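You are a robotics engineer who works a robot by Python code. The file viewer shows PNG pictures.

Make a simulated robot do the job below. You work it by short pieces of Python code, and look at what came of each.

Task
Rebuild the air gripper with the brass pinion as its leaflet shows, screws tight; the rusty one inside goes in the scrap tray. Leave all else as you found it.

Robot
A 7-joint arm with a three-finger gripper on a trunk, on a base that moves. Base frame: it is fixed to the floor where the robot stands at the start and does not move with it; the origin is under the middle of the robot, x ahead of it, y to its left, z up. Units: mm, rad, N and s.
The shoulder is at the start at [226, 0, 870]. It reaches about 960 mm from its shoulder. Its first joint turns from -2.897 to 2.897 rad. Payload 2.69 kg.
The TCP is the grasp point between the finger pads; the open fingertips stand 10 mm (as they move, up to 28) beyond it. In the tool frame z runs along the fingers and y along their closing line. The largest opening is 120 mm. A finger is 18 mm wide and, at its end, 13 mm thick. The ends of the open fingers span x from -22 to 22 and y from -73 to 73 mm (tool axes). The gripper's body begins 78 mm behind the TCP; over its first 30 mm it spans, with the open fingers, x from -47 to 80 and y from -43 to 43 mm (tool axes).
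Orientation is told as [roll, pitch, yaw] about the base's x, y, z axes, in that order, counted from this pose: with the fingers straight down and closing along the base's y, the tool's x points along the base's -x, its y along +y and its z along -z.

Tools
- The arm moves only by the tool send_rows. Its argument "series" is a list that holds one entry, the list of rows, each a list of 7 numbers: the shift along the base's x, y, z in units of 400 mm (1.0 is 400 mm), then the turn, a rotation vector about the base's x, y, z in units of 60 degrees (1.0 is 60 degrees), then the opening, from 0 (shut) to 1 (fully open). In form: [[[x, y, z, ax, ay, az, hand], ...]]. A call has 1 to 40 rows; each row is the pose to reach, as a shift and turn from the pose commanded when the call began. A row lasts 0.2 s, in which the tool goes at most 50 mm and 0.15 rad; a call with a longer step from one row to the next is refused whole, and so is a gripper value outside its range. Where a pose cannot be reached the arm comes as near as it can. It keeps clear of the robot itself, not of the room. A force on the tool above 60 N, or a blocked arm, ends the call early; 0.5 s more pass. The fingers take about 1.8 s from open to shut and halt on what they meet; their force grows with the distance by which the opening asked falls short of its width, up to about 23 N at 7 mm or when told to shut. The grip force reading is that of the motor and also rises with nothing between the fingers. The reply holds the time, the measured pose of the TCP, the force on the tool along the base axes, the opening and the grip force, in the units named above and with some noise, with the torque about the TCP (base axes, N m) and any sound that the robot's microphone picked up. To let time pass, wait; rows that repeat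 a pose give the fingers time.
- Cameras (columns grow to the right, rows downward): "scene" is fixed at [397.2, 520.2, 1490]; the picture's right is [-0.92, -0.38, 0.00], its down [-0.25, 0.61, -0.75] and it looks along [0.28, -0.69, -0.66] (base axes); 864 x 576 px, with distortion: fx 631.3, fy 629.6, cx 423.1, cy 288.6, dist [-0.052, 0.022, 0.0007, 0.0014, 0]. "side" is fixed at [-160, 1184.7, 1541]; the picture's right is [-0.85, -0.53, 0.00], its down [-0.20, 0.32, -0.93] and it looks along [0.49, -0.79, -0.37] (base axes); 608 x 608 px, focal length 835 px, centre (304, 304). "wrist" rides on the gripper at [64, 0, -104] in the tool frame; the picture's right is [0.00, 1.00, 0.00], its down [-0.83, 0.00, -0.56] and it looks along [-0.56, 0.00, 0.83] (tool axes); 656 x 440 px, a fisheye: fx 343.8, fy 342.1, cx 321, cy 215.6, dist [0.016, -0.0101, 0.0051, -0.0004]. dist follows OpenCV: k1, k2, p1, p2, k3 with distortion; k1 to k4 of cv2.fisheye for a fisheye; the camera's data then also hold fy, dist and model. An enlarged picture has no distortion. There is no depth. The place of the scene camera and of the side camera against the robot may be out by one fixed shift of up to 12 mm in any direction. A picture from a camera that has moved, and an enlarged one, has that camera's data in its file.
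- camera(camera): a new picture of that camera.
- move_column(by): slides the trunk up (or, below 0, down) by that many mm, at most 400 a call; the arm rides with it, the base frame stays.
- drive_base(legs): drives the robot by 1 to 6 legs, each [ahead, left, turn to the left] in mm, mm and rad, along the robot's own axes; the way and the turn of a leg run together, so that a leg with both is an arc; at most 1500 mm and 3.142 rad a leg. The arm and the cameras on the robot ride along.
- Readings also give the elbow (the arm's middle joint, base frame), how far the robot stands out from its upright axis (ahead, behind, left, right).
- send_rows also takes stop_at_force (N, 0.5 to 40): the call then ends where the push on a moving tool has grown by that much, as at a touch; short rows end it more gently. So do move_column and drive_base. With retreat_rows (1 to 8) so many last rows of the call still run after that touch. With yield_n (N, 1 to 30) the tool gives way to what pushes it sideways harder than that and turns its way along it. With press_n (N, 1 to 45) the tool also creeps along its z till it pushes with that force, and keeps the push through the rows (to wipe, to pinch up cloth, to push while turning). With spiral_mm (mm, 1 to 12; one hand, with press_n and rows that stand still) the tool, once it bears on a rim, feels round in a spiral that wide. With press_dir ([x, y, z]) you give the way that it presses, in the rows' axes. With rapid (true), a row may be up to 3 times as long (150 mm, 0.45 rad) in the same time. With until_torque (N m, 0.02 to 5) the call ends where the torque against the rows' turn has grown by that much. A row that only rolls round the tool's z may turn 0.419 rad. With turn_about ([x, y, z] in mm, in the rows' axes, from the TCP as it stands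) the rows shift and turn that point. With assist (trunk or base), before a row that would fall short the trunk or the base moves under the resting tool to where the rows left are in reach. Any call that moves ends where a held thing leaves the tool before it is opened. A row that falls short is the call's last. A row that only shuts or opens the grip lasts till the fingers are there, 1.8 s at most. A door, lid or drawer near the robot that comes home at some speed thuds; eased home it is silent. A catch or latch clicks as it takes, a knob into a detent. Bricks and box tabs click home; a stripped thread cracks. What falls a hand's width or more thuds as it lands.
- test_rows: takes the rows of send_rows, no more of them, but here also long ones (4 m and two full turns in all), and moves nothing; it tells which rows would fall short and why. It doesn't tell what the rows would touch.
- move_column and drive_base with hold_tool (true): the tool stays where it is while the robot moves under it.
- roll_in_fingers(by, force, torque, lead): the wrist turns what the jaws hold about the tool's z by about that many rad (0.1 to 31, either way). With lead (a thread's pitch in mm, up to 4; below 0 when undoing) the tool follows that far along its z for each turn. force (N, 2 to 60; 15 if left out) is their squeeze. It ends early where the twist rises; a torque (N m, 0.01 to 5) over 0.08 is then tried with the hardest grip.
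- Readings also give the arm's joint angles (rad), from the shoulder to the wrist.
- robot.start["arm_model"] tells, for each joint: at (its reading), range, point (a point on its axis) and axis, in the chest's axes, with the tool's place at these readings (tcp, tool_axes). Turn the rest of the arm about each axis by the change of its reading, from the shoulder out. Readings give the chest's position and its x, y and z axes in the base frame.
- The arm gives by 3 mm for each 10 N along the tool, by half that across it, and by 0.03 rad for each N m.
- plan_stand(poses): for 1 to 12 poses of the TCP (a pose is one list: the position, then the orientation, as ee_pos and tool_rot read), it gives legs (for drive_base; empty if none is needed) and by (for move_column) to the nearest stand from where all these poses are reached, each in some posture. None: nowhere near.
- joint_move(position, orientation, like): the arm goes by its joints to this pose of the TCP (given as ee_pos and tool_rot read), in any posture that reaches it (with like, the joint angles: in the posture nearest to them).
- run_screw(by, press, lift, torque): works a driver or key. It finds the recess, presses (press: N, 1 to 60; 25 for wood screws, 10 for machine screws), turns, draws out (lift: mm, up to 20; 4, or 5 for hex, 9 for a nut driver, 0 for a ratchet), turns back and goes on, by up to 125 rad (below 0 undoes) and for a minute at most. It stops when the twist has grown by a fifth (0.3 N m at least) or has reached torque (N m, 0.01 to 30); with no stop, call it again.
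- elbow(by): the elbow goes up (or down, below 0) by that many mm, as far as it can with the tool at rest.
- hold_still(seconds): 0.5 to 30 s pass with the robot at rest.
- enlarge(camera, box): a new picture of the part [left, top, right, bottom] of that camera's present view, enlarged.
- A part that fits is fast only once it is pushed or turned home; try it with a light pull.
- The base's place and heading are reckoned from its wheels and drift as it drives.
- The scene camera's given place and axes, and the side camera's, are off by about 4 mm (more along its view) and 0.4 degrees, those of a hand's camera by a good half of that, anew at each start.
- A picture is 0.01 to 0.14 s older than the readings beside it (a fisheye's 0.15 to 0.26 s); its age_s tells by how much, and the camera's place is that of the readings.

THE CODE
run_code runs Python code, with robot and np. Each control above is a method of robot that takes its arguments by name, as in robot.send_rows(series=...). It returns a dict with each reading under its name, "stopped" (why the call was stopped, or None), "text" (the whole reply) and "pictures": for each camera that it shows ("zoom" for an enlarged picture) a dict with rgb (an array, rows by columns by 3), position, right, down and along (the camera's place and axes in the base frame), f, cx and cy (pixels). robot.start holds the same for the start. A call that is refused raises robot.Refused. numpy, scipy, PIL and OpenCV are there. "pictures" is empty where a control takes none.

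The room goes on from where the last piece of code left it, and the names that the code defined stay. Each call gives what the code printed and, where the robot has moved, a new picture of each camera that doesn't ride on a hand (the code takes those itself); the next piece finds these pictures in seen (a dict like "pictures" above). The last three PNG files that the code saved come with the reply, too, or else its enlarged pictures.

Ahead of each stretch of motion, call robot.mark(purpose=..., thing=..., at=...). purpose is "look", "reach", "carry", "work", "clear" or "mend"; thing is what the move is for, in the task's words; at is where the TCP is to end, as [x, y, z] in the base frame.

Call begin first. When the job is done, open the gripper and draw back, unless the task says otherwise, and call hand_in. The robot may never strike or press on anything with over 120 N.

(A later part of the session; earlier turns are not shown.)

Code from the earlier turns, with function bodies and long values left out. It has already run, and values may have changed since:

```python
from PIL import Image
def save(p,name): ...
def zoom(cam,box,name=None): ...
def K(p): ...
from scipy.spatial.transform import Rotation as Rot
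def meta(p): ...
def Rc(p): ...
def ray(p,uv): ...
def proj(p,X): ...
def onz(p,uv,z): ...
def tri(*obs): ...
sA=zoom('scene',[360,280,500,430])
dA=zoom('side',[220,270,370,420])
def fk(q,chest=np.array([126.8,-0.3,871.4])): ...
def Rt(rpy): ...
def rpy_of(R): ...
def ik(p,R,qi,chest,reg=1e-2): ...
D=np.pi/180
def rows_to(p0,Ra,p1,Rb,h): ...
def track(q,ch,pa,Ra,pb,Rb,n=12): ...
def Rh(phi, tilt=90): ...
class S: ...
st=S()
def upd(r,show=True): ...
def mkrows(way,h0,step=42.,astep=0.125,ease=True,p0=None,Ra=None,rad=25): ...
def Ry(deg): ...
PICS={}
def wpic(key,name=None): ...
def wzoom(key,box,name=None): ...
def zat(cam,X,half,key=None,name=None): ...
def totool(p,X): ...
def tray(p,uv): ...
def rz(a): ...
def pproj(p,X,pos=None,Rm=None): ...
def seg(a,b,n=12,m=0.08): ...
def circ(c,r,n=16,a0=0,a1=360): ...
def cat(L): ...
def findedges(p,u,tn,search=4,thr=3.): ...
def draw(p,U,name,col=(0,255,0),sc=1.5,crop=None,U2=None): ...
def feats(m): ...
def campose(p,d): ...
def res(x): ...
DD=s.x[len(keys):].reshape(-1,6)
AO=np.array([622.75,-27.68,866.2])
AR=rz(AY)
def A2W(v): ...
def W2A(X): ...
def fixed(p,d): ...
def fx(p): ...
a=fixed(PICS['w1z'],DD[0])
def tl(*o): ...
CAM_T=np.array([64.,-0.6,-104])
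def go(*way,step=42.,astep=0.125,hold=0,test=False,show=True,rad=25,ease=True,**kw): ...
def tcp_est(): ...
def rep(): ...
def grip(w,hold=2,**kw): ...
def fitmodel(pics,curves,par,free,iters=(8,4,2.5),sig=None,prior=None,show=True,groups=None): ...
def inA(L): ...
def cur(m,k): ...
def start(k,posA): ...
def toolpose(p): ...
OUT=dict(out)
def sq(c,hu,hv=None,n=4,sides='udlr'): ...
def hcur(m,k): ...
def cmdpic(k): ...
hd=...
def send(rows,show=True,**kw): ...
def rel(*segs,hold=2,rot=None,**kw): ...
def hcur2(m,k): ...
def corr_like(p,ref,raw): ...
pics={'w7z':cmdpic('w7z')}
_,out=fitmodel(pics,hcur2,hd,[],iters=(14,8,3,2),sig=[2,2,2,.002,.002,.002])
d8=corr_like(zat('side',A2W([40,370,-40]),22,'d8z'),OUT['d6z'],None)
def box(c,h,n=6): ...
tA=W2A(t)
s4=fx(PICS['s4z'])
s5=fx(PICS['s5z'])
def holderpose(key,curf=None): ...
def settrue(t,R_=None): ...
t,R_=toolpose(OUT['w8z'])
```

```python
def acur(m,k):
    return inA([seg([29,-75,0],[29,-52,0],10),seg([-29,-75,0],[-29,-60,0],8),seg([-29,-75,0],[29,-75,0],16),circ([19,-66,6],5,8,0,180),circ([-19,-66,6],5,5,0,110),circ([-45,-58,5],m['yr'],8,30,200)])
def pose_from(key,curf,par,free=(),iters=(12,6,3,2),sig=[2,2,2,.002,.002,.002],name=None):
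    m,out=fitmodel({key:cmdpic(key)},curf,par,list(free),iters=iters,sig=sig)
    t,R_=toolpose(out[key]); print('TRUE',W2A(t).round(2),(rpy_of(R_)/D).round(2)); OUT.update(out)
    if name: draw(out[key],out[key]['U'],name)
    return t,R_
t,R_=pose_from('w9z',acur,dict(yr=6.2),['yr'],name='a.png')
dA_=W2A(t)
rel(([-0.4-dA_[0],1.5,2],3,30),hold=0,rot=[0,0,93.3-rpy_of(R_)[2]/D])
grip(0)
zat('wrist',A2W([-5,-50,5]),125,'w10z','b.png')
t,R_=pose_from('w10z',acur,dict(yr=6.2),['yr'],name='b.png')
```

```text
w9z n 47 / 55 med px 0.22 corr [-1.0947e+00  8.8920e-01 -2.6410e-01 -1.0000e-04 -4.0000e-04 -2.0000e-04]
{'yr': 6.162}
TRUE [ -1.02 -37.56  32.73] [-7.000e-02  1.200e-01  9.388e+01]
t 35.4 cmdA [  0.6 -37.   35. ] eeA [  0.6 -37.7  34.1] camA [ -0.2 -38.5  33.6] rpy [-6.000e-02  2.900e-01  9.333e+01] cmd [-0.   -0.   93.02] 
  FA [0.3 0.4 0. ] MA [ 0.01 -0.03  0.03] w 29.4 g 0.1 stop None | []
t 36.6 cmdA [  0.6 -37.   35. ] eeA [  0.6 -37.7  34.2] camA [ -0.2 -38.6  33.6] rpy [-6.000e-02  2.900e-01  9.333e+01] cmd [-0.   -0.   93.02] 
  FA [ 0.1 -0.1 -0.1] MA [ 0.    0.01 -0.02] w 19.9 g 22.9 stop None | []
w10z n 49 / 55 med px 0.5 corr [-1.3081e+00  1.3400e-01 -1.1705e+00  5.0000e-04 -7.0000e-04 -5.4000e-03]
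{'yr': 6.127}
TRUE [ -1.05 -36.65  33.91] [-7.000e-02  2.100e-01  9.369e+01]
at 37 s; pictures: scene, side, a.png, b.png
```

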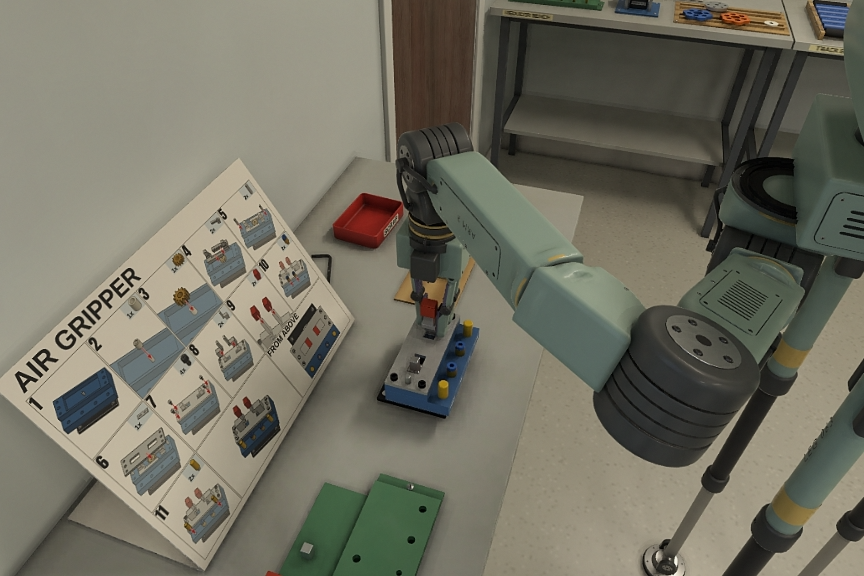

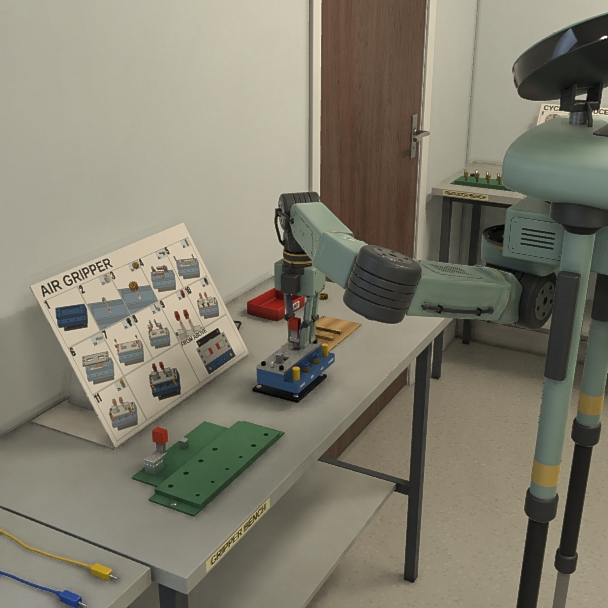

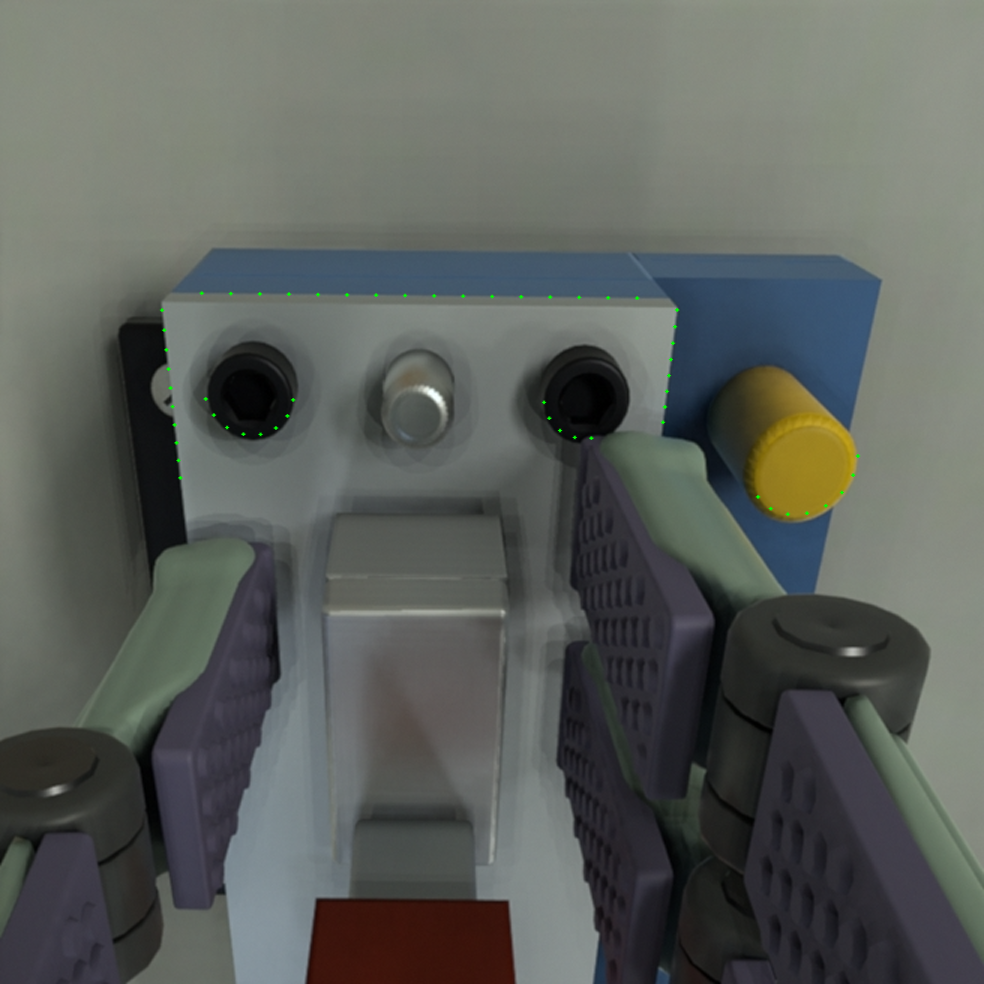

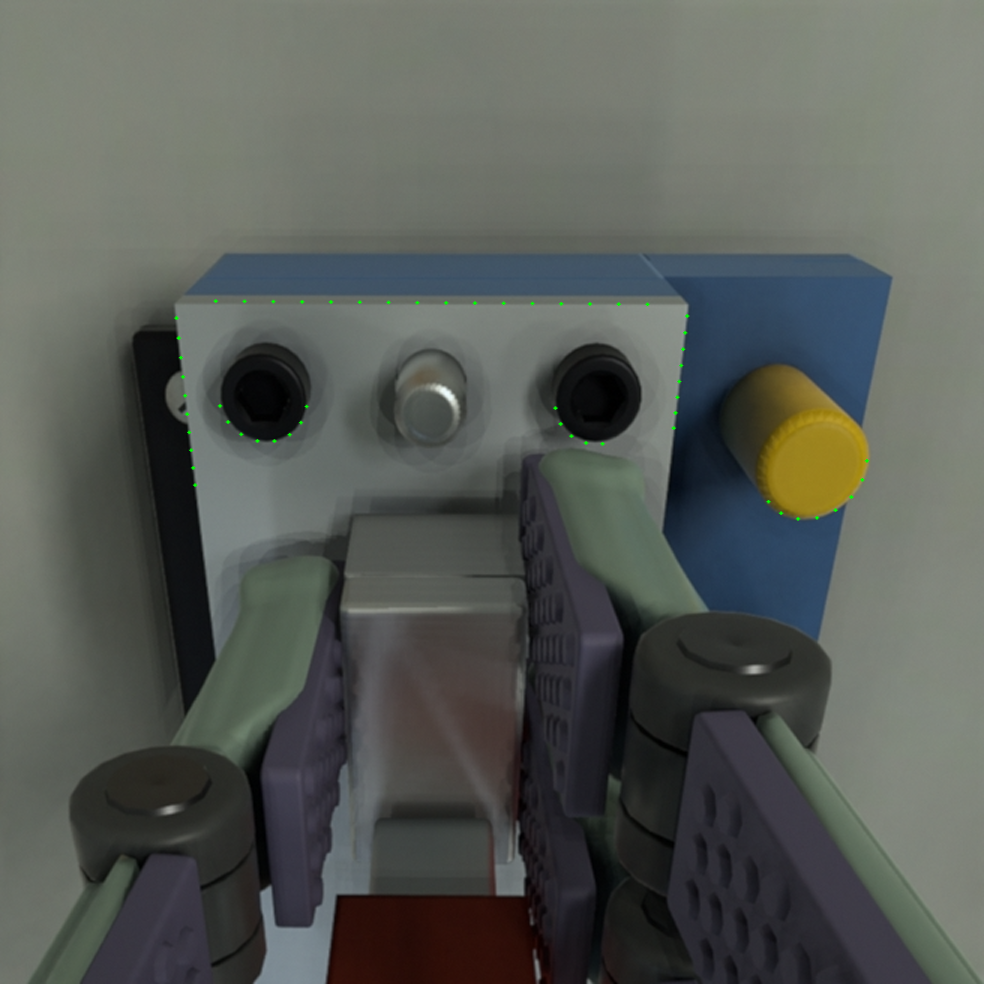

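```python
def hit(o,X,boxes):
    """boxes: (R, t, lo, hi) ; True where the sight line from o to X passes a box"""
    H=np.zeros(len(X),bool)
    for R_,t_,lo,hi in boxes:
        a_=(o-t_)@R_; d=(X-t_)@R_-a_; L=np.linalg.norm(d,axis=1); d=np.where(abs(d)<1e-9,1e-9,d)
        t1=(np.array(lo)-a_)/d; t2=(np.array(hi)-a_)/d
        tn=np.minimum(t1,t2).max(1); tf=np.maximum(t1,t2).min(1)
        H|=(np.maximum(tn,0)<np.minimum(tf,1-0.3/L))
    return H
def handboxes(tp,tR,w):
    B=[];h=w/2
    for (x0,x1,sg) in((-11,11,-1),(-24,24,1)):
        def add(y0,y1,z0,z1,e=0): B.append((tR,tp,[x0-e,min(sg*y0,sg*y1),z0],[x1+e,max(sg*y0,sg*y1),z1]))
        add(h-1,h+16,-18,30); add(h+1,h+24,-32,-9,2)
        for f in np.linspace(0,1,6):
            yc=(h+12)*(1-f)+33*f; zc=-26-f*48; add(yc-12,yc+11,zc-6,zc+6)
    B.append((tR,tp,[-50,-46,-300],[40,46,-72]))
    return B
AD=dict(ct=3.5,su=-59.,sz=-16.,bz=-33.,slu=8.1,slv=16.15,slw=48.6,hf=-0.7,fr=6.48,fi=2.9,hd=11.6,dr=3.1,hy=5.,yr=6.1,sr=5.,hs=6.)
STATE=dict(cover=True,jaws=[],screws=True,extra=[])
def aboxes(m,S):
    top=0 if S['cover'] else -m['ct']; e=0.15
    B=[([-29+e,-75+e,m['bz']+e],[29-e,75-e,top-e]),([m['su']+e,-75+e,m['bz']+e],[0,75-e,m['sz']-e])]
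    for s_ in(-1,1):
        B+=[([-45-4.4,s_*20-4.4,m['sz']],[-45+4.4,s_*20+4.4,m['hf']-0.3]),([-45-6.3,s_*58-6.3,m['sz']],[-45+6.3,s_*58+6.3,m['hy']+0.5]),([-3,s_*66-3,-3],[3,s_*66+3,m['hd']-0.4]),([-6,s_*40.3-6,-3],[6,s_*40.3+6,17])]
        if S['screws']:
            for u_ in(-19,19): B.append(([u_-5.3,s_*66-5.3,0],[u_+5.3,s_*66+5.3,6.3 if S['screws'] is True else S['screws']]))
    for s_ in S['jaws']:
        B+=[([-11,min(s_*11,s_*51),0],[11,max(s_*11,s_*51),29]),([-11,min(s_*10.5,s_*27),0],[11,max(s_*10.5,s_*27),66])]
    return [(AR,AO,lo,hi) for lo,hi in B+S['extra']]
def aedges(m,S):
    top=0 if S['cover'] else -m['ct']; L=[]
    for s_ in(-1,1):
        L+=[seg([s_*29,-75,top],[s_*29,75,top],40,.02),seg([-29,s_*75,-m['ct']],[29,s_*75,-m['ct']],16),seg([m['su'],s_*75,m['bz']],[29,s_*75,m['bz']],16),seg([m['su'],s_*75,m['sz']],[-29,s_*75,m['sz']],8)]
        L+=[seg([29,s_*75,m['bz']],[29,s_*75,-m['ct']],5,.15),seg([m['su'],s_*75,m['bz']],[m['su'],s_*75,m['sz']],4,.2)]
        if S['cover']: L+=[seg([-29,s_*75,0],[29,s_*75,0],16)]+sq([0,s_*(m['slv']+m['slw'])/2,0],m['slu'],(m['slw']-m['slv'])/2,n=6,sides='d' if s_>0 else 'u')+[seg([q_*m['slu'],s_*17,0],[q_*m['slu'],s_*30,0],4) for q_ in(-1,1)]
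        L+=[circ([-45,s_*20,m['hf']],m['fi'],12),circ([-45,s_*20,m['hf']],m['fr'],16),circ([0,s_*66,m['hd']],m['dr'],8)]
    L+=[seg([m['su'],-75,m['sz']],[m['su'],75,m['sz']],30,.02)]
    return inA(L)
def vis_curves(pics,edgef,boxf,m0):
    V={}
    for k,p in pics.items():
        X,_=edgef(m0,k); B=boxf(m0,k)
        if 'w' in p: B=B+handboxes(*( (p['position']-p['tR']@CAM_T) if p['position'][2]<1450 else p['tp'],p['tR']),p['w'])
        V[k]=~hit(p['position'],X,B)
    def cur(m,k):
        X,T=edgef(m,k); return X[V[k]],T[V[k]]
    return cur
def dropamb(m,S,p):
    # the cover's top end edge has little contrast where its end face is seen
    X,T=aedges(m,S); l=(X-AO)@AR; c=W2A(p['position']); keep=np.ones(len(X),bool)
    for s_ in(-1,1):
        if s_*c[1]>75: keep&=~((abs(l[:,1]-s_*75)<.01)&(abs(l[:,2])<.01))
    if c[0]<-29 and S['cover']: keep&=~((abs(l[:,0]+29)<.01)&(abs(l[:,2])<.01))
    return keep
def make_acur(pics,states):
    KP={k:dropamb(AD,states[k],p) for k,p in pics.items()}
    def ef(m,k):
        X,T=aedges(m,states[k]); return X[KP[k]],T[KP[k]]
    return vis_curves(pics,ef,lambda m,k:aboxes(m,states[k]),AD)
both=dict(STATE,jaws=[-1,1]); rj=dict(STATE,jaws=[-1])
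print('step',tl((fx(sA),(504,490)),(fx(dA),(319,465))),tl((fx(sA),(502,521)),(fx(dA),(318,498))),tl((fx(sA),(259,400)),(fx(dA),(149,398))))
AD.update(su=-59.3,sz=-16.5,bz=-33)
```

```text
step (array([-58.8,  75.1, -17.6]), [0.6, 0.6]) (array([-58.6,  75.6, -33.8]), [0.5, 0.5]) (array([27.8, 76.5, -3.5]), [0.1, 0.1])
at 37 s; pictures: none, as the robot has not moved
```

```python
AD.update(su=-59.,sz=-17.5,bz=-33.5,ct=3.)
def at_true(k,tA):
    p=dict(PICS[k]); p['position']=A2W(tA)+p['tR']@CAM_T; return p
pics={'w1z':a,'w2z':OUT['w2z'],'w4z':OUT['w4z'],'w5z':OUT['w5z'],'w9z':at_true('w9z',[-1,-38.2,32.5]),'w10z':at_true('w10z',[-.5,-36.7,33.5]),'sA':fx(sA),'dA':fx(dA),'s5z':fx(PICS['s5z']),'d5z':fx(PICS['d5z'])}
for k in ['sA','dA']: pics[k].pop('w',None)
states={k:both for k in pics}; states.update({k:rj for k in ['w5z','w9z','w10z','s5z','d5z']})
cur=make_acur(pics,states)
AD,out=fitmodel(pics,cur,AD,['ct','su','sz','bz','hd','dr','hf'],iters=(6,4,2.5,2),groups={'w1z':0,'w2z':1,'w4z':2,'w5z':3,'w9z':4,'w10z':5,'sA':6,'s5z':6,'dA':7,'d5z':7},sig=[2,2,2,.002,.002,.002])
for k in out:
    if k[0]=='w': t,R_=toolpose(out[k]); print(k,W2A(t).round(2),(rpy_of(R_)/D).round(2))
draw(out['w10z'],out['w10z']['U'],'a.png'); draw(out['dA'],out['dA']['U'],'b.png'); draw(out['w1z'],out['w1z']['U'],'c.png')
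```

```text
w1z n 136 / 155 med px 0.13 corr [-0.6219  0.9049 -0.0041  0.0029  0.      0.0021]
w2z n 153 / 220 med px 0.19 corr [-0.1319 -0.1385  0.1681 -0.0002  0.0006  0.0024]
w4z n 68 / 161 med px 0.14 corr [ 4.33e-01 -8.85e-02  8.51e-02  4.00e-04 -3.20e-03  8.00e-04]
w5z n 123 / 197 med px 0.15 corr [ 0.0904 -0.0389  0.0597 -0.     -0.0006 -0.0001]
w9z n 68 / 71 med px 0.17 corr [-0.2738  0.2717  0.3933  0.0041  0.0013  0.0008]
w10z n 74 / 76 med px 0.07 corr [-4.555e-01  3.760e-02  2.396e-01  2.300e-03 -2.000e-04  1.200e-03]
sA n 179 / 185 med px 0.18 corr [-1.5507e+00  5.5640e-01 -1.6600e-01  3.0000e-04  2.1000e-03 -1.0000e-04]
dA n 130 / 164 med px 0.19 corr [-1.2773e+00 -9.0030e-01  6.7550e-01  1.1000e-03 -3.1000e-03 -2.4000e-03]
s5z n 139 / 179 med px 0.13 corr [-1.5507e+00  5.5640e-01 -1.6600e-01  3.0000e-04  2.1000e-03 -1.0000e-04]
d5z n 147 / 183 med px 0.12 corr [-1.2773e+00 -9.0030e-01  6.7550e-01  1.1000e-03 -3.1000e-03 -2.4000e-03]
{'ct': 5.131, 'su': -57.993, 'sz': -18.071, 'bz': -36.127, 'hd': 11.631, 'dr': 3.154, 'hf': -0.863}
w1z [-69.39 -96.71 173.3 ] [ 0.09  0.29 55.03]
w2z [ -5.1   50.7  107.75] [-0.29 -0.29 93.71]
w4z [-0.32 37.16 32.31] [ 3.000e-02 -2.000e-01  9.322e+01]
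w5z [-1.16 37.58 68.83] [ 1.100e-01 -7.000e-02  9.327e+01]
w9z [ -1.04 -38.37  32.61] [-0.15  0.37 93.83]
w10z [ -0.86 -36.7   33.69] [-9.000e-02  3.200e-01  9.331e+01]
at 37 s; pictures: a.png, b.png, c.png
```

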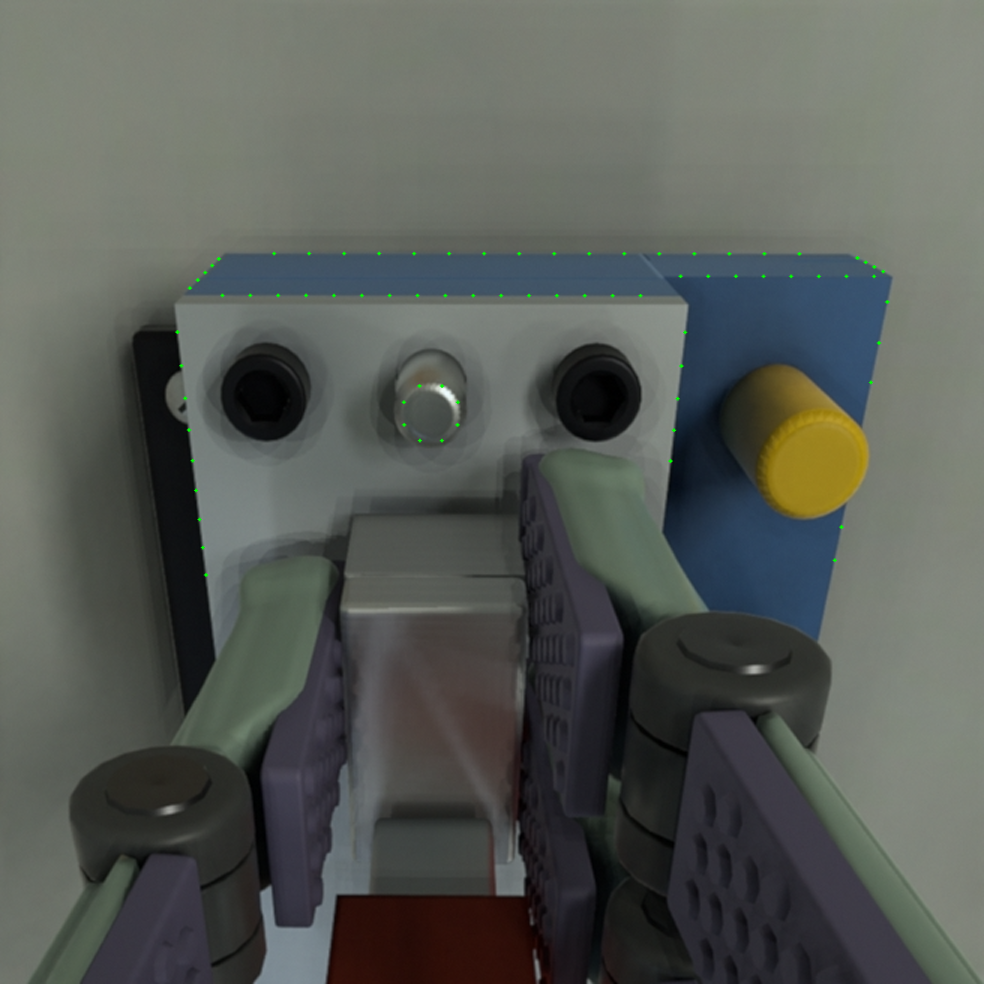

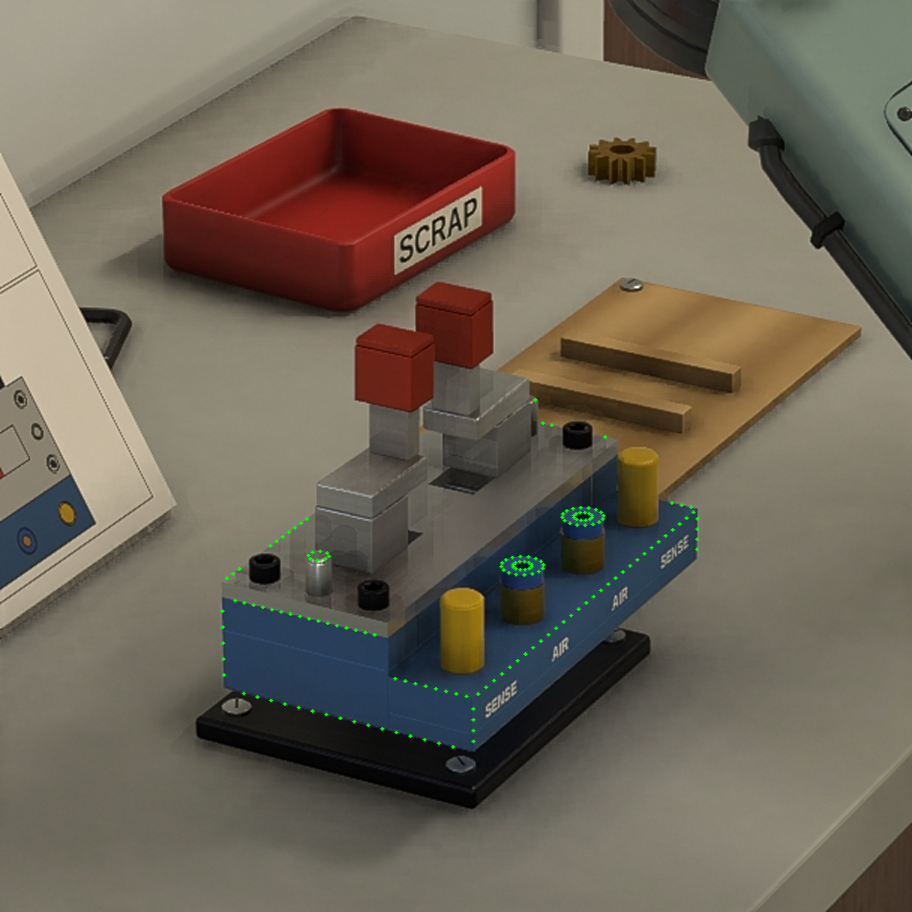

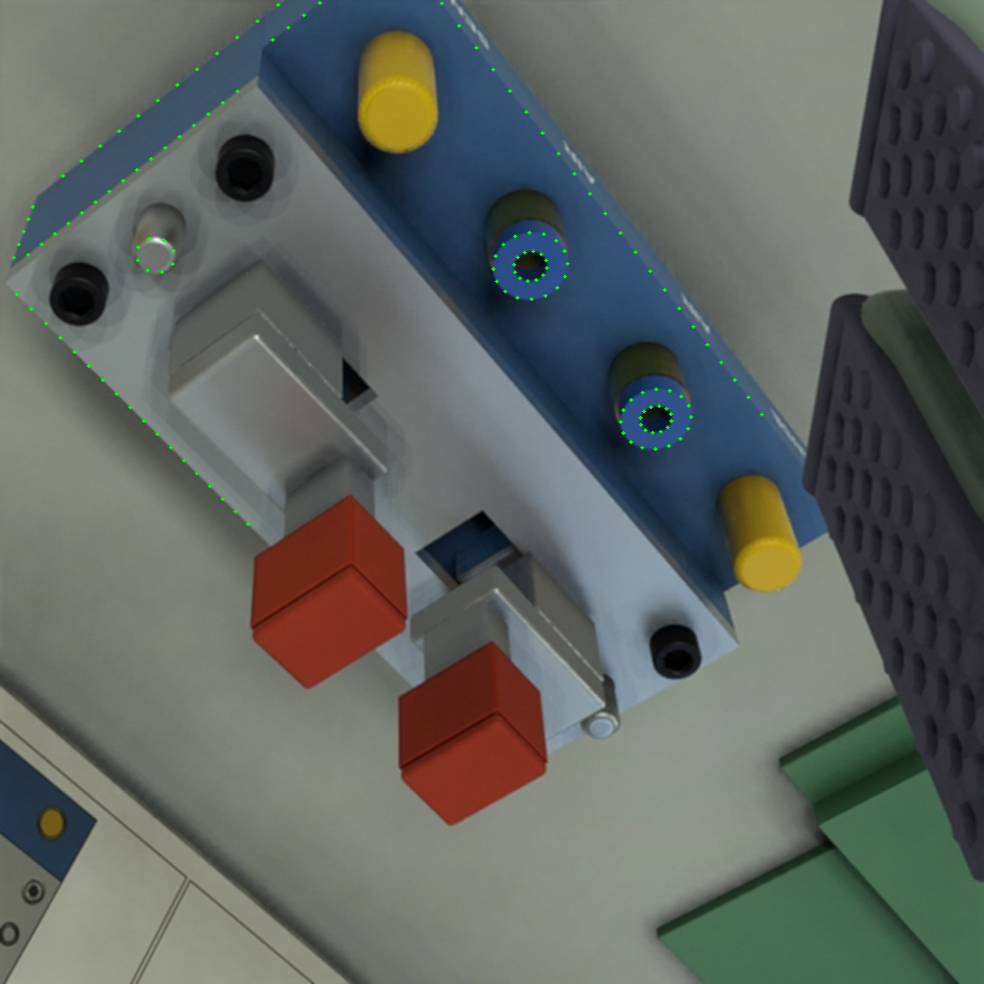

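```python
OUT.update(out)
for g_,k in((2,'sA'),(3,'dA')):
    raw=PICS[k]; DD[g_]=np.r_[out[k]['position']-raw['position'],Rot.from_matrix(Rc(raw).T@Rc(out[k])).as_rotvec()]
CAM_T=np.array([64.,-0.15,-104])
p=out['w10z']; print('jaw rear bottom',W2A(onz(p,(290,343),AO[2]+1)).round(2),'rear top',W2A(onz(p,(290,408),AO[2]+28)).round(2))
t,R_=toolpose(p); settrue(t,R_); g0=W2A(t); print(g0)
robot.mark(purpose='carry',thing='right jaw to the holder post',at=list(A2W([40.9,293.5,-29])))
rel(([0,0,5],2.5),([0,0,22],5),hold=0,stop_at_force=25)
go((A2W([g0[0],g0[1],68]),None),(A2W([10,90,68]),None),(A2W([40.9,293.5,15]),None),(A2W([40.9,293.5,-9]),None),hold=2)
def hedges(m,k):
    L=[circ([m['u1'],m['v0']+40*i,m['zh']],m['rs'] if i>=0 else m['rl'],12) for i in range(-2,4)]+[circ([m['u2'],m['v0']+40*i,m['zh']],m['rl'],12) for i in range(4)]
    return inA(L+[seg([m['mu'],m['mv'],m['mz']],[5,m['mv'],m['mz']],10),seg([m['mu'],m['mv'],m['mz']],[m['mu'],m['mv']+150,m['mz']],16)])
hd.update(mv=200.5,mu=61.,mz=-62.)
zat('wrist',A2W([5,250,-54]),135,'w11z')
pics={'w11z':cmdpic('w11z'),'w6z':OUT['w6z'],'w2g':OUT['w2g'],'sC':OUT['sC']}
hd,out=fitmodel(pics,vis_curves(pics,hedges,lambda m,k:[],hd),hd,['mu','mv'],iters=(12,6,3,2),sig=[2,2,2,.002,.002,.002])
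t,R_=toolpose(out['w11z']); print('TRUE',W2A(t).round(2),(rpy_of(R_)/D).round(2)); draw(out['w11z'],out['w11z']['U'],'a.png')
zat('scene',A2W([40,290,-40]),40,'s11z','b.png'); zat('scene',A2W([0,0,5]),52,'s11a','c.png')
```

```text
jaw rear bottom [ -0.53 -50.77   1.  ] rear top [ -0.57 -49.97  28.  ]
[ -0.41416153 -36.70068939  33.69557488]
t 38.2 cmdA [ -0.4 -36.7  55.7] eeA [  0.9 -37.7  57.5] camA [  1.8 -39.   56.2] rpy [-6.000e-02  2.900e-01  9.333e+01] cmd [-9.000e-02  3.200e-01  9.331e+01] 
  FA [ 0.2  1.4 -0.2] MA [ 0.02 -0.01  0.04] w 19.9 g 22.7 stop None | []
t 40.9 cmdA [ 40.9 293.5  -9. ] eeA [ 42.4 293.3  -8.1] camA [ 44.1 293.2  -7.5] rpy [-6.000e-02  2.900e-01  9.333e+01] cmd [-9.000e-02  3.200e-01  9.331e+01] 
  FA [-0.1 -0.4 -0.8] MA [-0.   -0.01  0.01] w 19.9 g 23.1 stop None | []
w11z n 54 / 80 med px 0.1 corr [ 1.2093e+00  3.1400e-01  2.4380e-01 -5.0000e-04 -5.0000e-04  5.0000e-04]
w6z n 54 / 134 med px 0.1 corr [ 0.0345  0.0076  0.0523  0.0001 -0.     -0.    ]
numpy/_core/fromnumeric.py:3860: RuntimeWarning: Mean of empty slice.
  return _methods._mean(a, axis=axis, dtype=dtype,
numpy/_core/_methods.py:144: RuntimeWarning: invalid value encountered in scalar divide
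  ret = ret.dtype.type(ret / rcount)
w2g n 0 / 0 med px nan corr [-0. -0. -0.  0. -0.  0.]
sC n 72 / 146 med px 0.19 corr [-6.333e-01  2.110e-02  5.633e-01 -3.000e-04  7.000e-04 -2.000e-04]
{'mu': 62.593, 'mv': 200.13}
TRUE [ 42.29 293.9   -8.65] [-0.13  0.19 93.31]
at 41 s; pictures: scene, side, a.png, b.png, c.png
```

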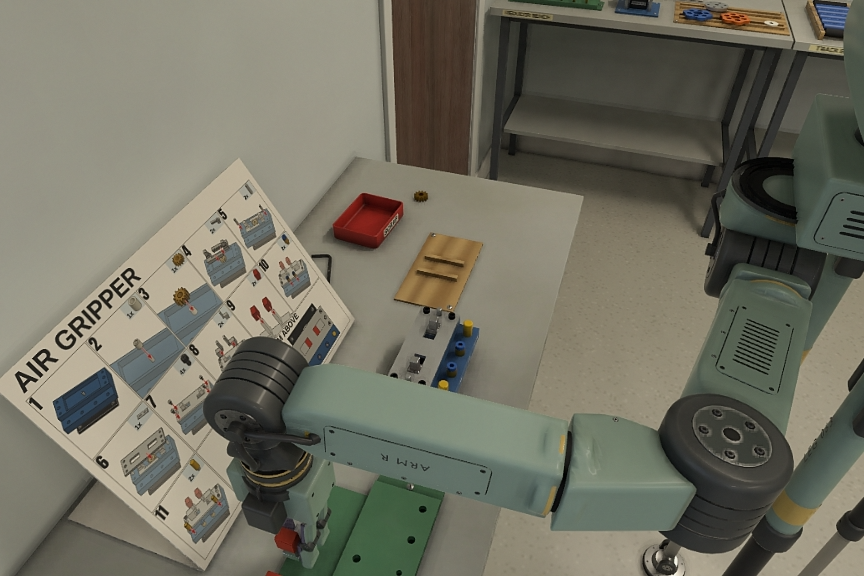

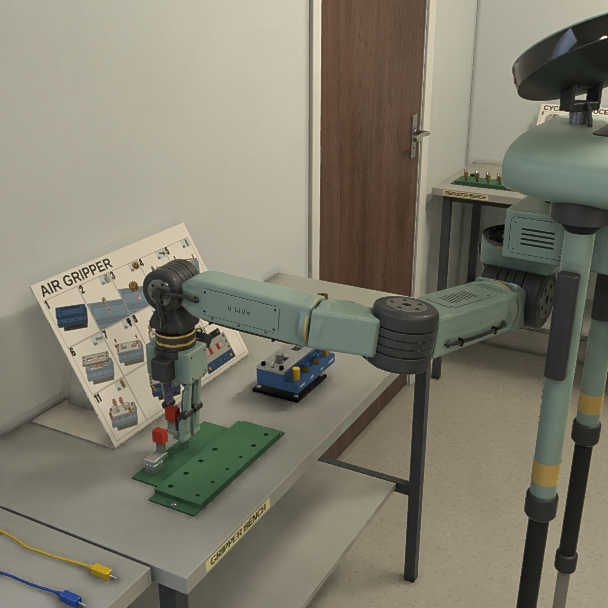

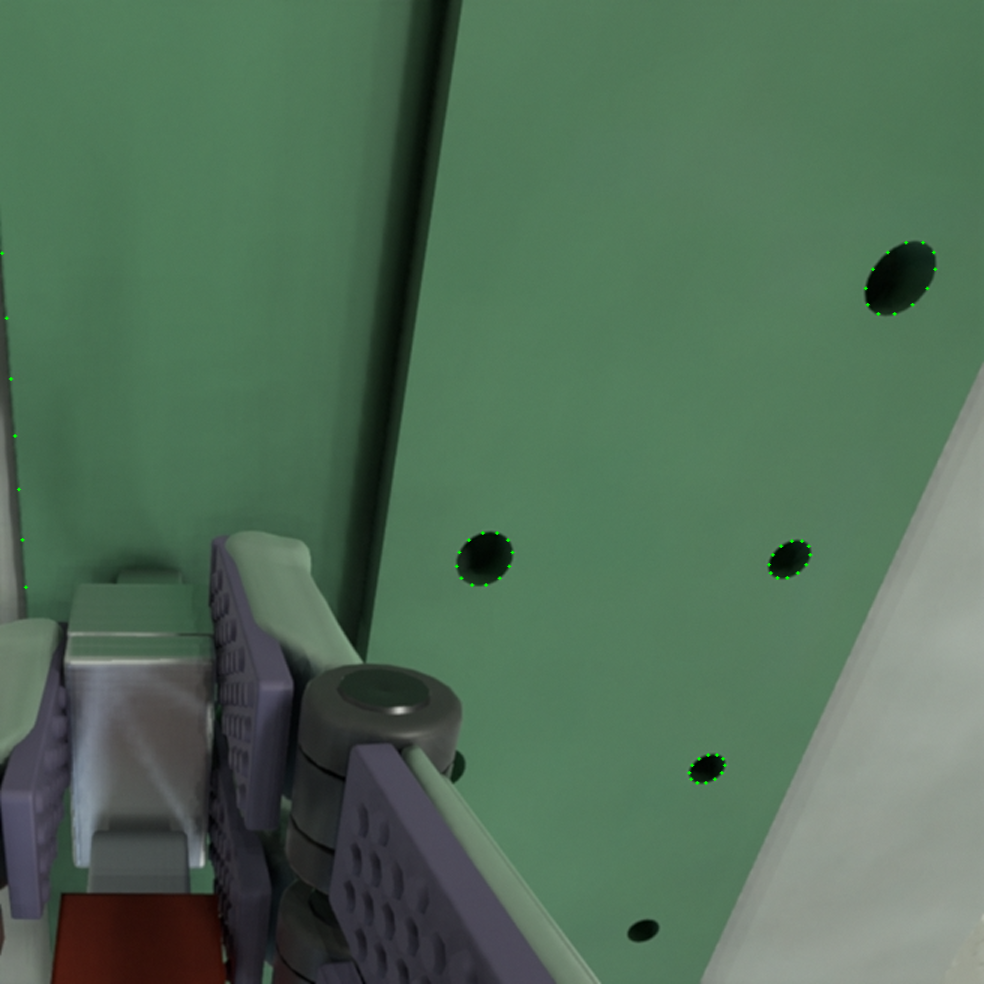

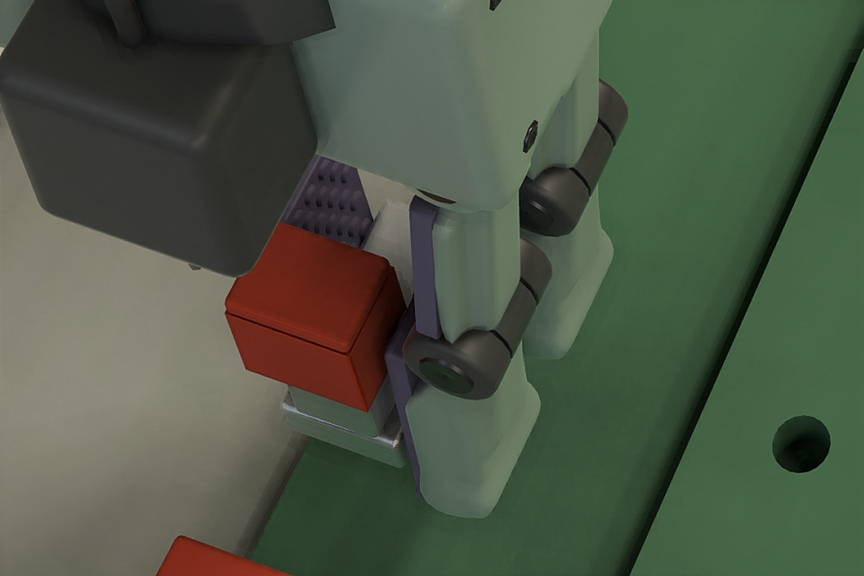

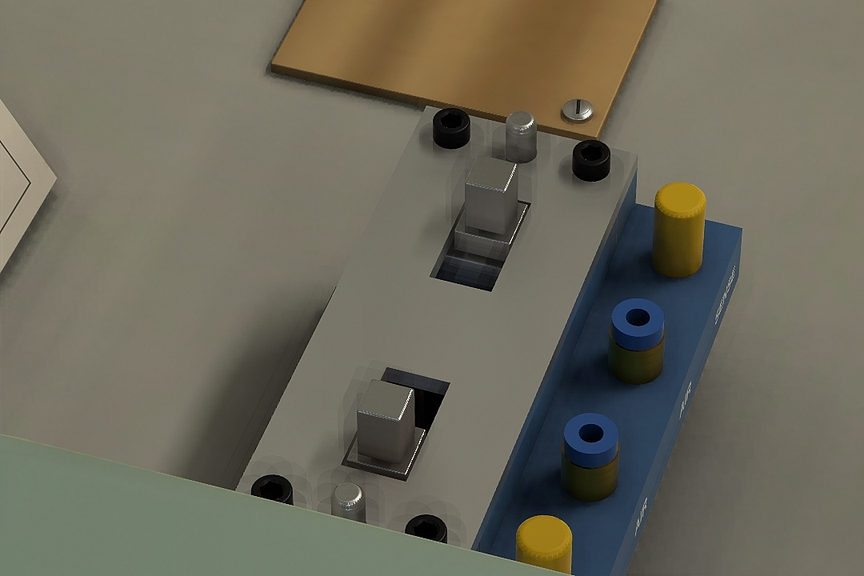

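```python
settrue(t,R_)
rel(([-1.5,-0.4,-2.5],1.6),([-1.5,-0.4,-8],1.3),([-1.7,-0.4,-18],3),([-1.8,-0.4,-22],1.2),stop_at_force=5)
def hpose(key,X,half=135,name=None):
    zat('wrist',A2W(X),half,key); pics={key:cmdpic(key)}
    _,out=fitmodel(pics,vis_curves(pics,hedges,lambda m,k:[],hd),hd,[],iters=(14,7,3,2),sig=[2,2,2,.002,.002,.002])
    t,R_=toolpose(out[key]); print('TRUE',W2A(t).round(2),(rpy_of(R_)/D).round(2)); OUT.update(out)
    if name: draw(out[key],out[key]['U'],name)
    return t,R_
t,R_=hpose('w12z',[0,270,-54],name='a.png'); zat('side',A2W([40,310,-40]),36,None,'c.png')
```

```text
t 44.5 cmdA [ 40.5 293.5 -30.7] eeA [ 41.4 292.3 -27.2] camA [ 40.4 293.  -28.2] rpy [-6.000e-02  2.300e-01  9.333e+01] cmd [-0.13  0.19 93.31] 
  FA [ 0.2 -0.2  2.5] MA [ 0.02 -0.01  0.01] w 19.9 g 23.1 stop None | []
w12z n 46 / 79 med px 0.1 corr [ 1.3990e-01 -5.6360e-01  1.2756e+00 -2.0000e-04  6.0000e-04  5.0000e-04]
TRUE [ 40.72 293.09 -29.28] [-0.14  0.14 93.36]
at 45 s; pictures: scene, side, a.png, c.png
```

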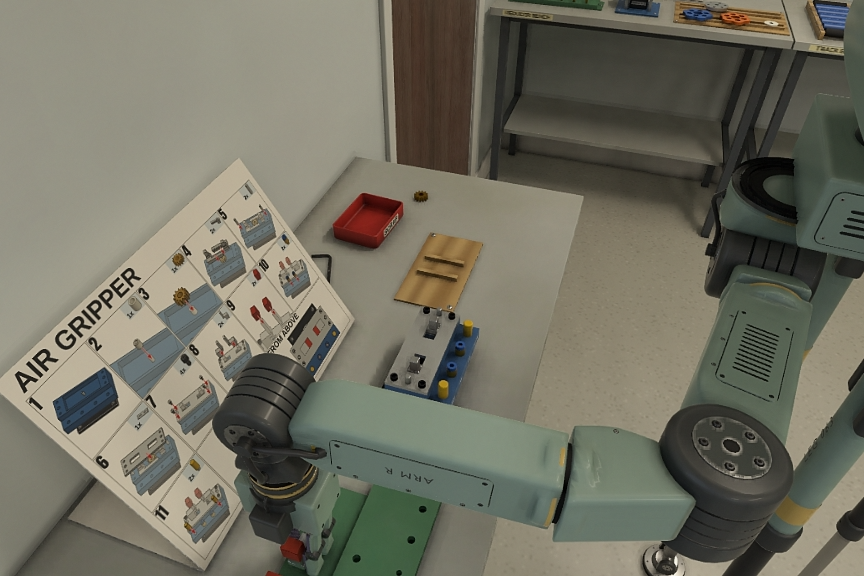

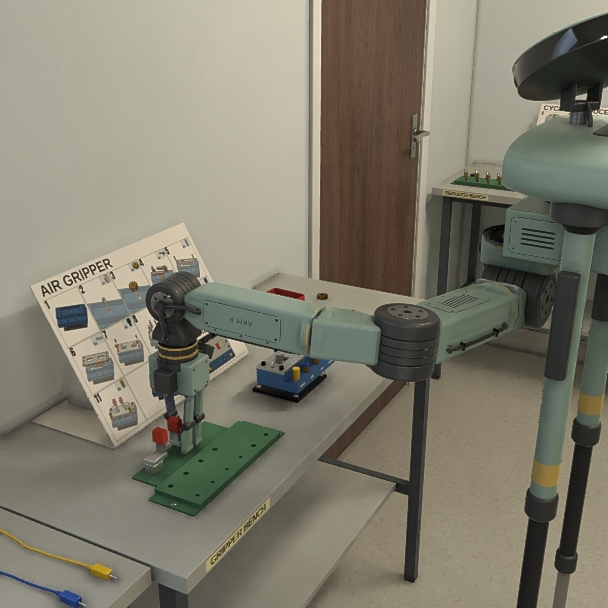

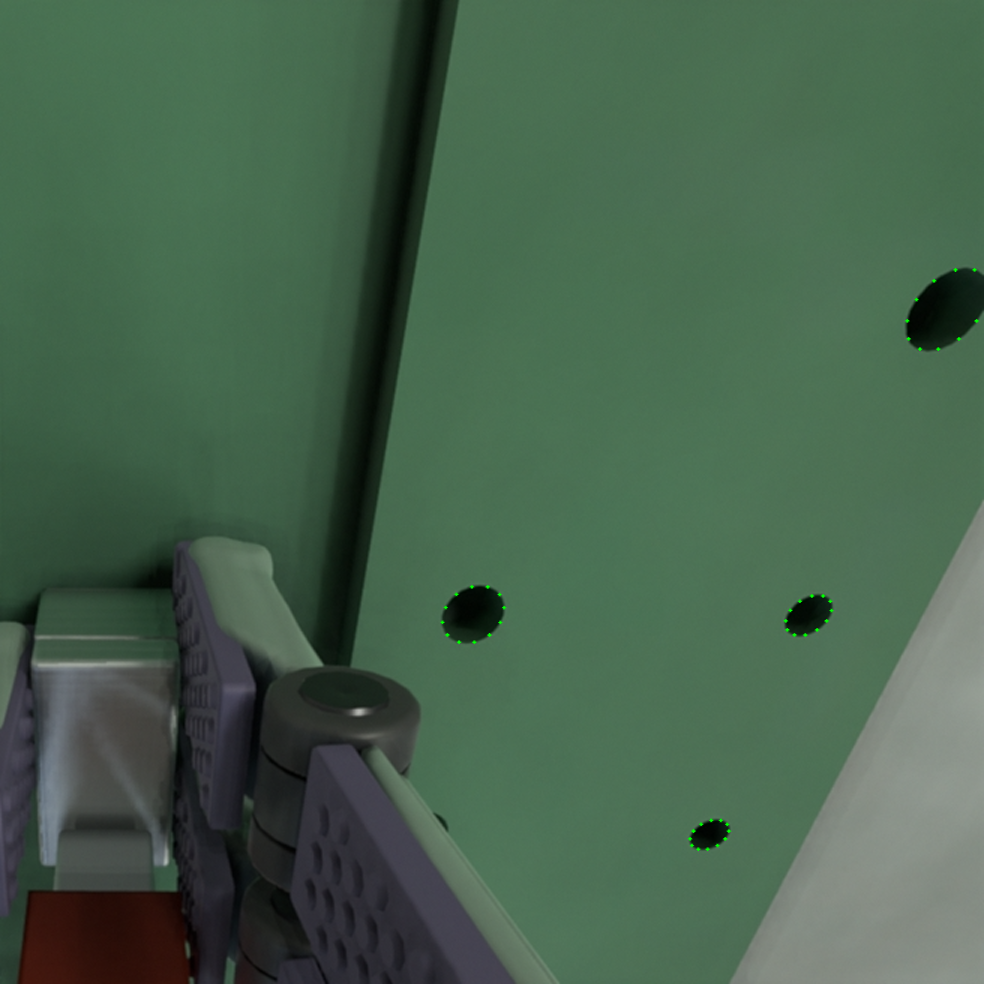

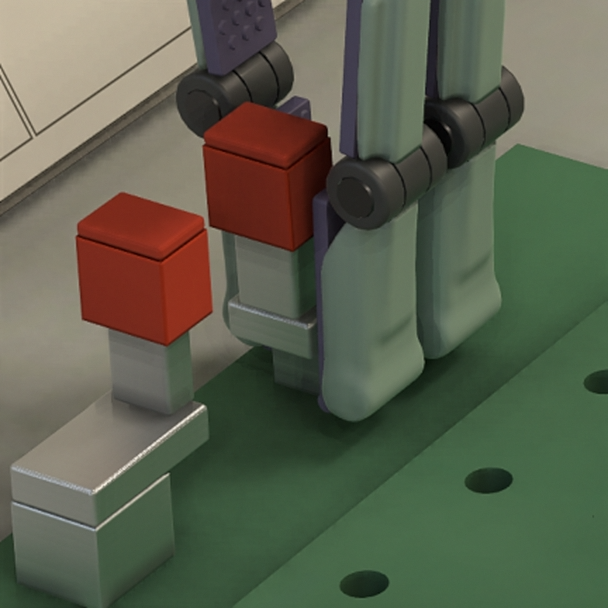

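```python
JR=W2A(t); settrue(t+[0,0,-0.8],R_)
robot.mark(purpose='clear',thing='right jaw',at=list(A2W([40.7,293,50])))
grip(38,hold=0)
robot.mark(purpose='reach',thing='hex key',at=[862,-182,829])
way=[(A2W([40.7,293,35]),None,40),(A2W([35,200,70]),None),([690,-110,945],Ry(104)),([790,-175,925],Ry(112)),([860,-182,895],Ry(114),40)]
go(*way,test=True); go(*way,hold=2)
wpic('k1','a.png'); zat('wrist',[866,-178,802],85,'k1z','b.png'); print(st.r['elbow'],st.q)
```

```text
t 45.3 cmdA [ 40.7 293.1 -30.1] eeA [ 40.5 292.7 -29.4] camA [ 40.8 292.4 -30.6] rpy [-6.000e-02  2.300e-01  9.333e+01] cmd [-0.14  0.14 93.36] 
  FA [0.2 0.5 1.1] MA [0. 0. 0.] w 38.5 g 0.0 stop None | []
18 every row is in reach
t 49.6 cmdA [ 227.1 -168.9   28.8] eeA [ 227.6 -170.    29.5] camA [ 226.8 -169.5   28.3] rpy [  0.17  -0.17 113.96] cmd [  0.   0. 114.] 
  FA [ 0.3 -0.1 -0.1] MA [-0.01 -0.01 -0.03] w 39.9 g 0.1 stop None | []
[548.6, 1.2, 1111.7] [-0.623  1.838  1.632  1.257  1.297  1.599  0.52 ]
at 50 s; pictures: scene, side, a.png, b.png
```

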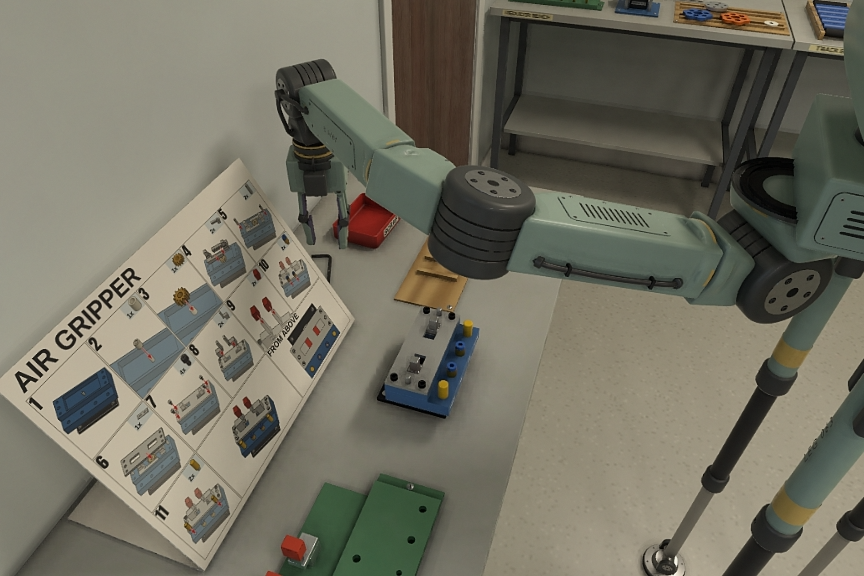

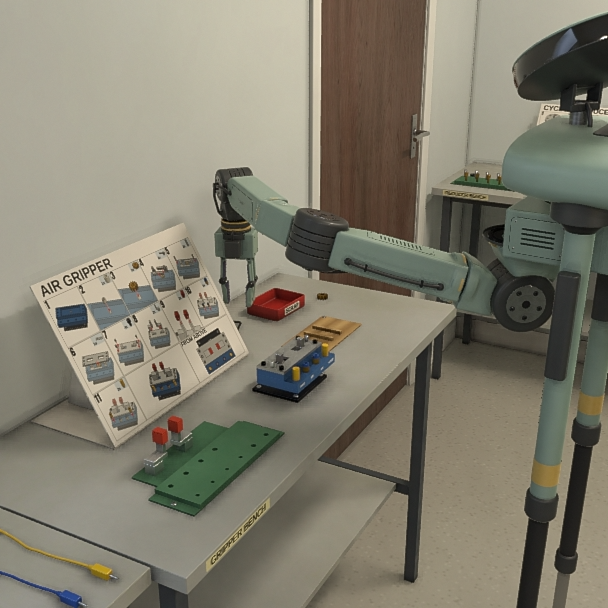

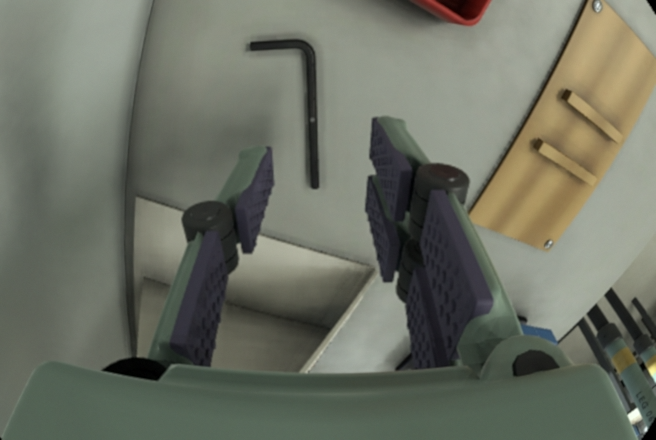

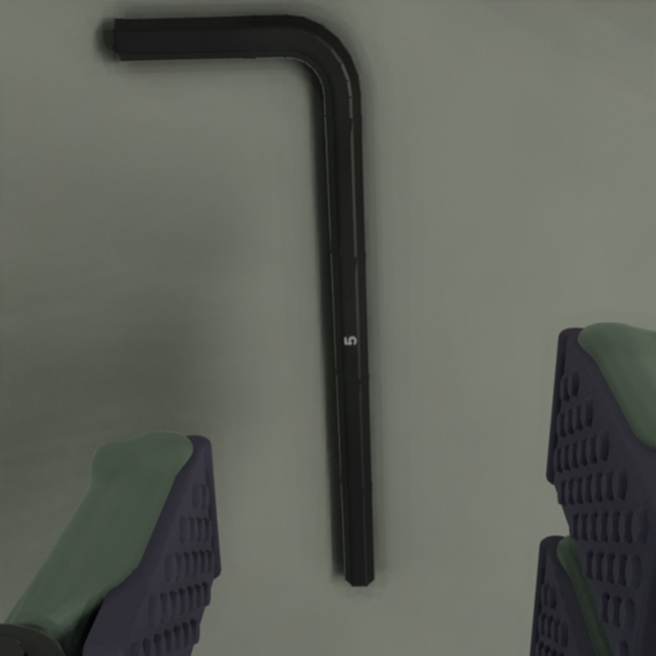

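```python
def gam(p,name,g=0.5):
    Image.fromarray((255*(np.asarray(p['rgb'])/255.)**g).astype(np.uint8)).save(name)
k=cmdpic('k1z'); ZT=800.2
P=lambda uv,z=ZT+2.5: onz(k,uv,z)
tip=P((359,583)); mid=P((342,130)); sh=P((113,38)); sh2=P((260,36))
print(tip,mid,sh,sh2)
u_=(tip-mid)/np.linalg.norm(tip-mid); print('angle',np.arctan2(u_[1],u_[0])/D)
corner=mid+u_*((sh2-mid)@u_); print('corner',corner,'long',np.linalg.norm(tip-corner),'short',np.linalg.norm(sh-corner))
print('width',np.linalg.norm(P((330,250))-P((366,250))),np.linalg.norm(P((200,17))-P((200,58))))
gam(zat('wrist',tip,28),'a.png'); gam(zat('wrist',(sh+corner)/2,45),'b.png')
sk=fx(zat('scene',corner,30)); gam(sk,'c.png')
print(onz(sk,pproj(sk,sh)[0],802.7),pproj(sk,[sh,corner,mid]))
```

```text
[ 844.82712126 -138.74181763  802.7       ] [ 879.22254918 -210.72078694  802.7       ] [ 915.06211765 -208.29834956  802.7       ] [ 895.3088073  -217.46678383  802.7       ]
angle 115.54098306738275
corner [ 884.83726651 -222.47064996  802.7       ] long 92.79724719303215 short 33.38256618796626
width 5.851584739825428 5.367726508364531
[ 915.07117229 -208.27299413  802.7       ] [[254.60559856 332.74403843]
 [436.85320974 326.7458365 ]
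 [432.83108741 371.21074671]]
at 50 s; pictures: a.png, b.png, c.png
```

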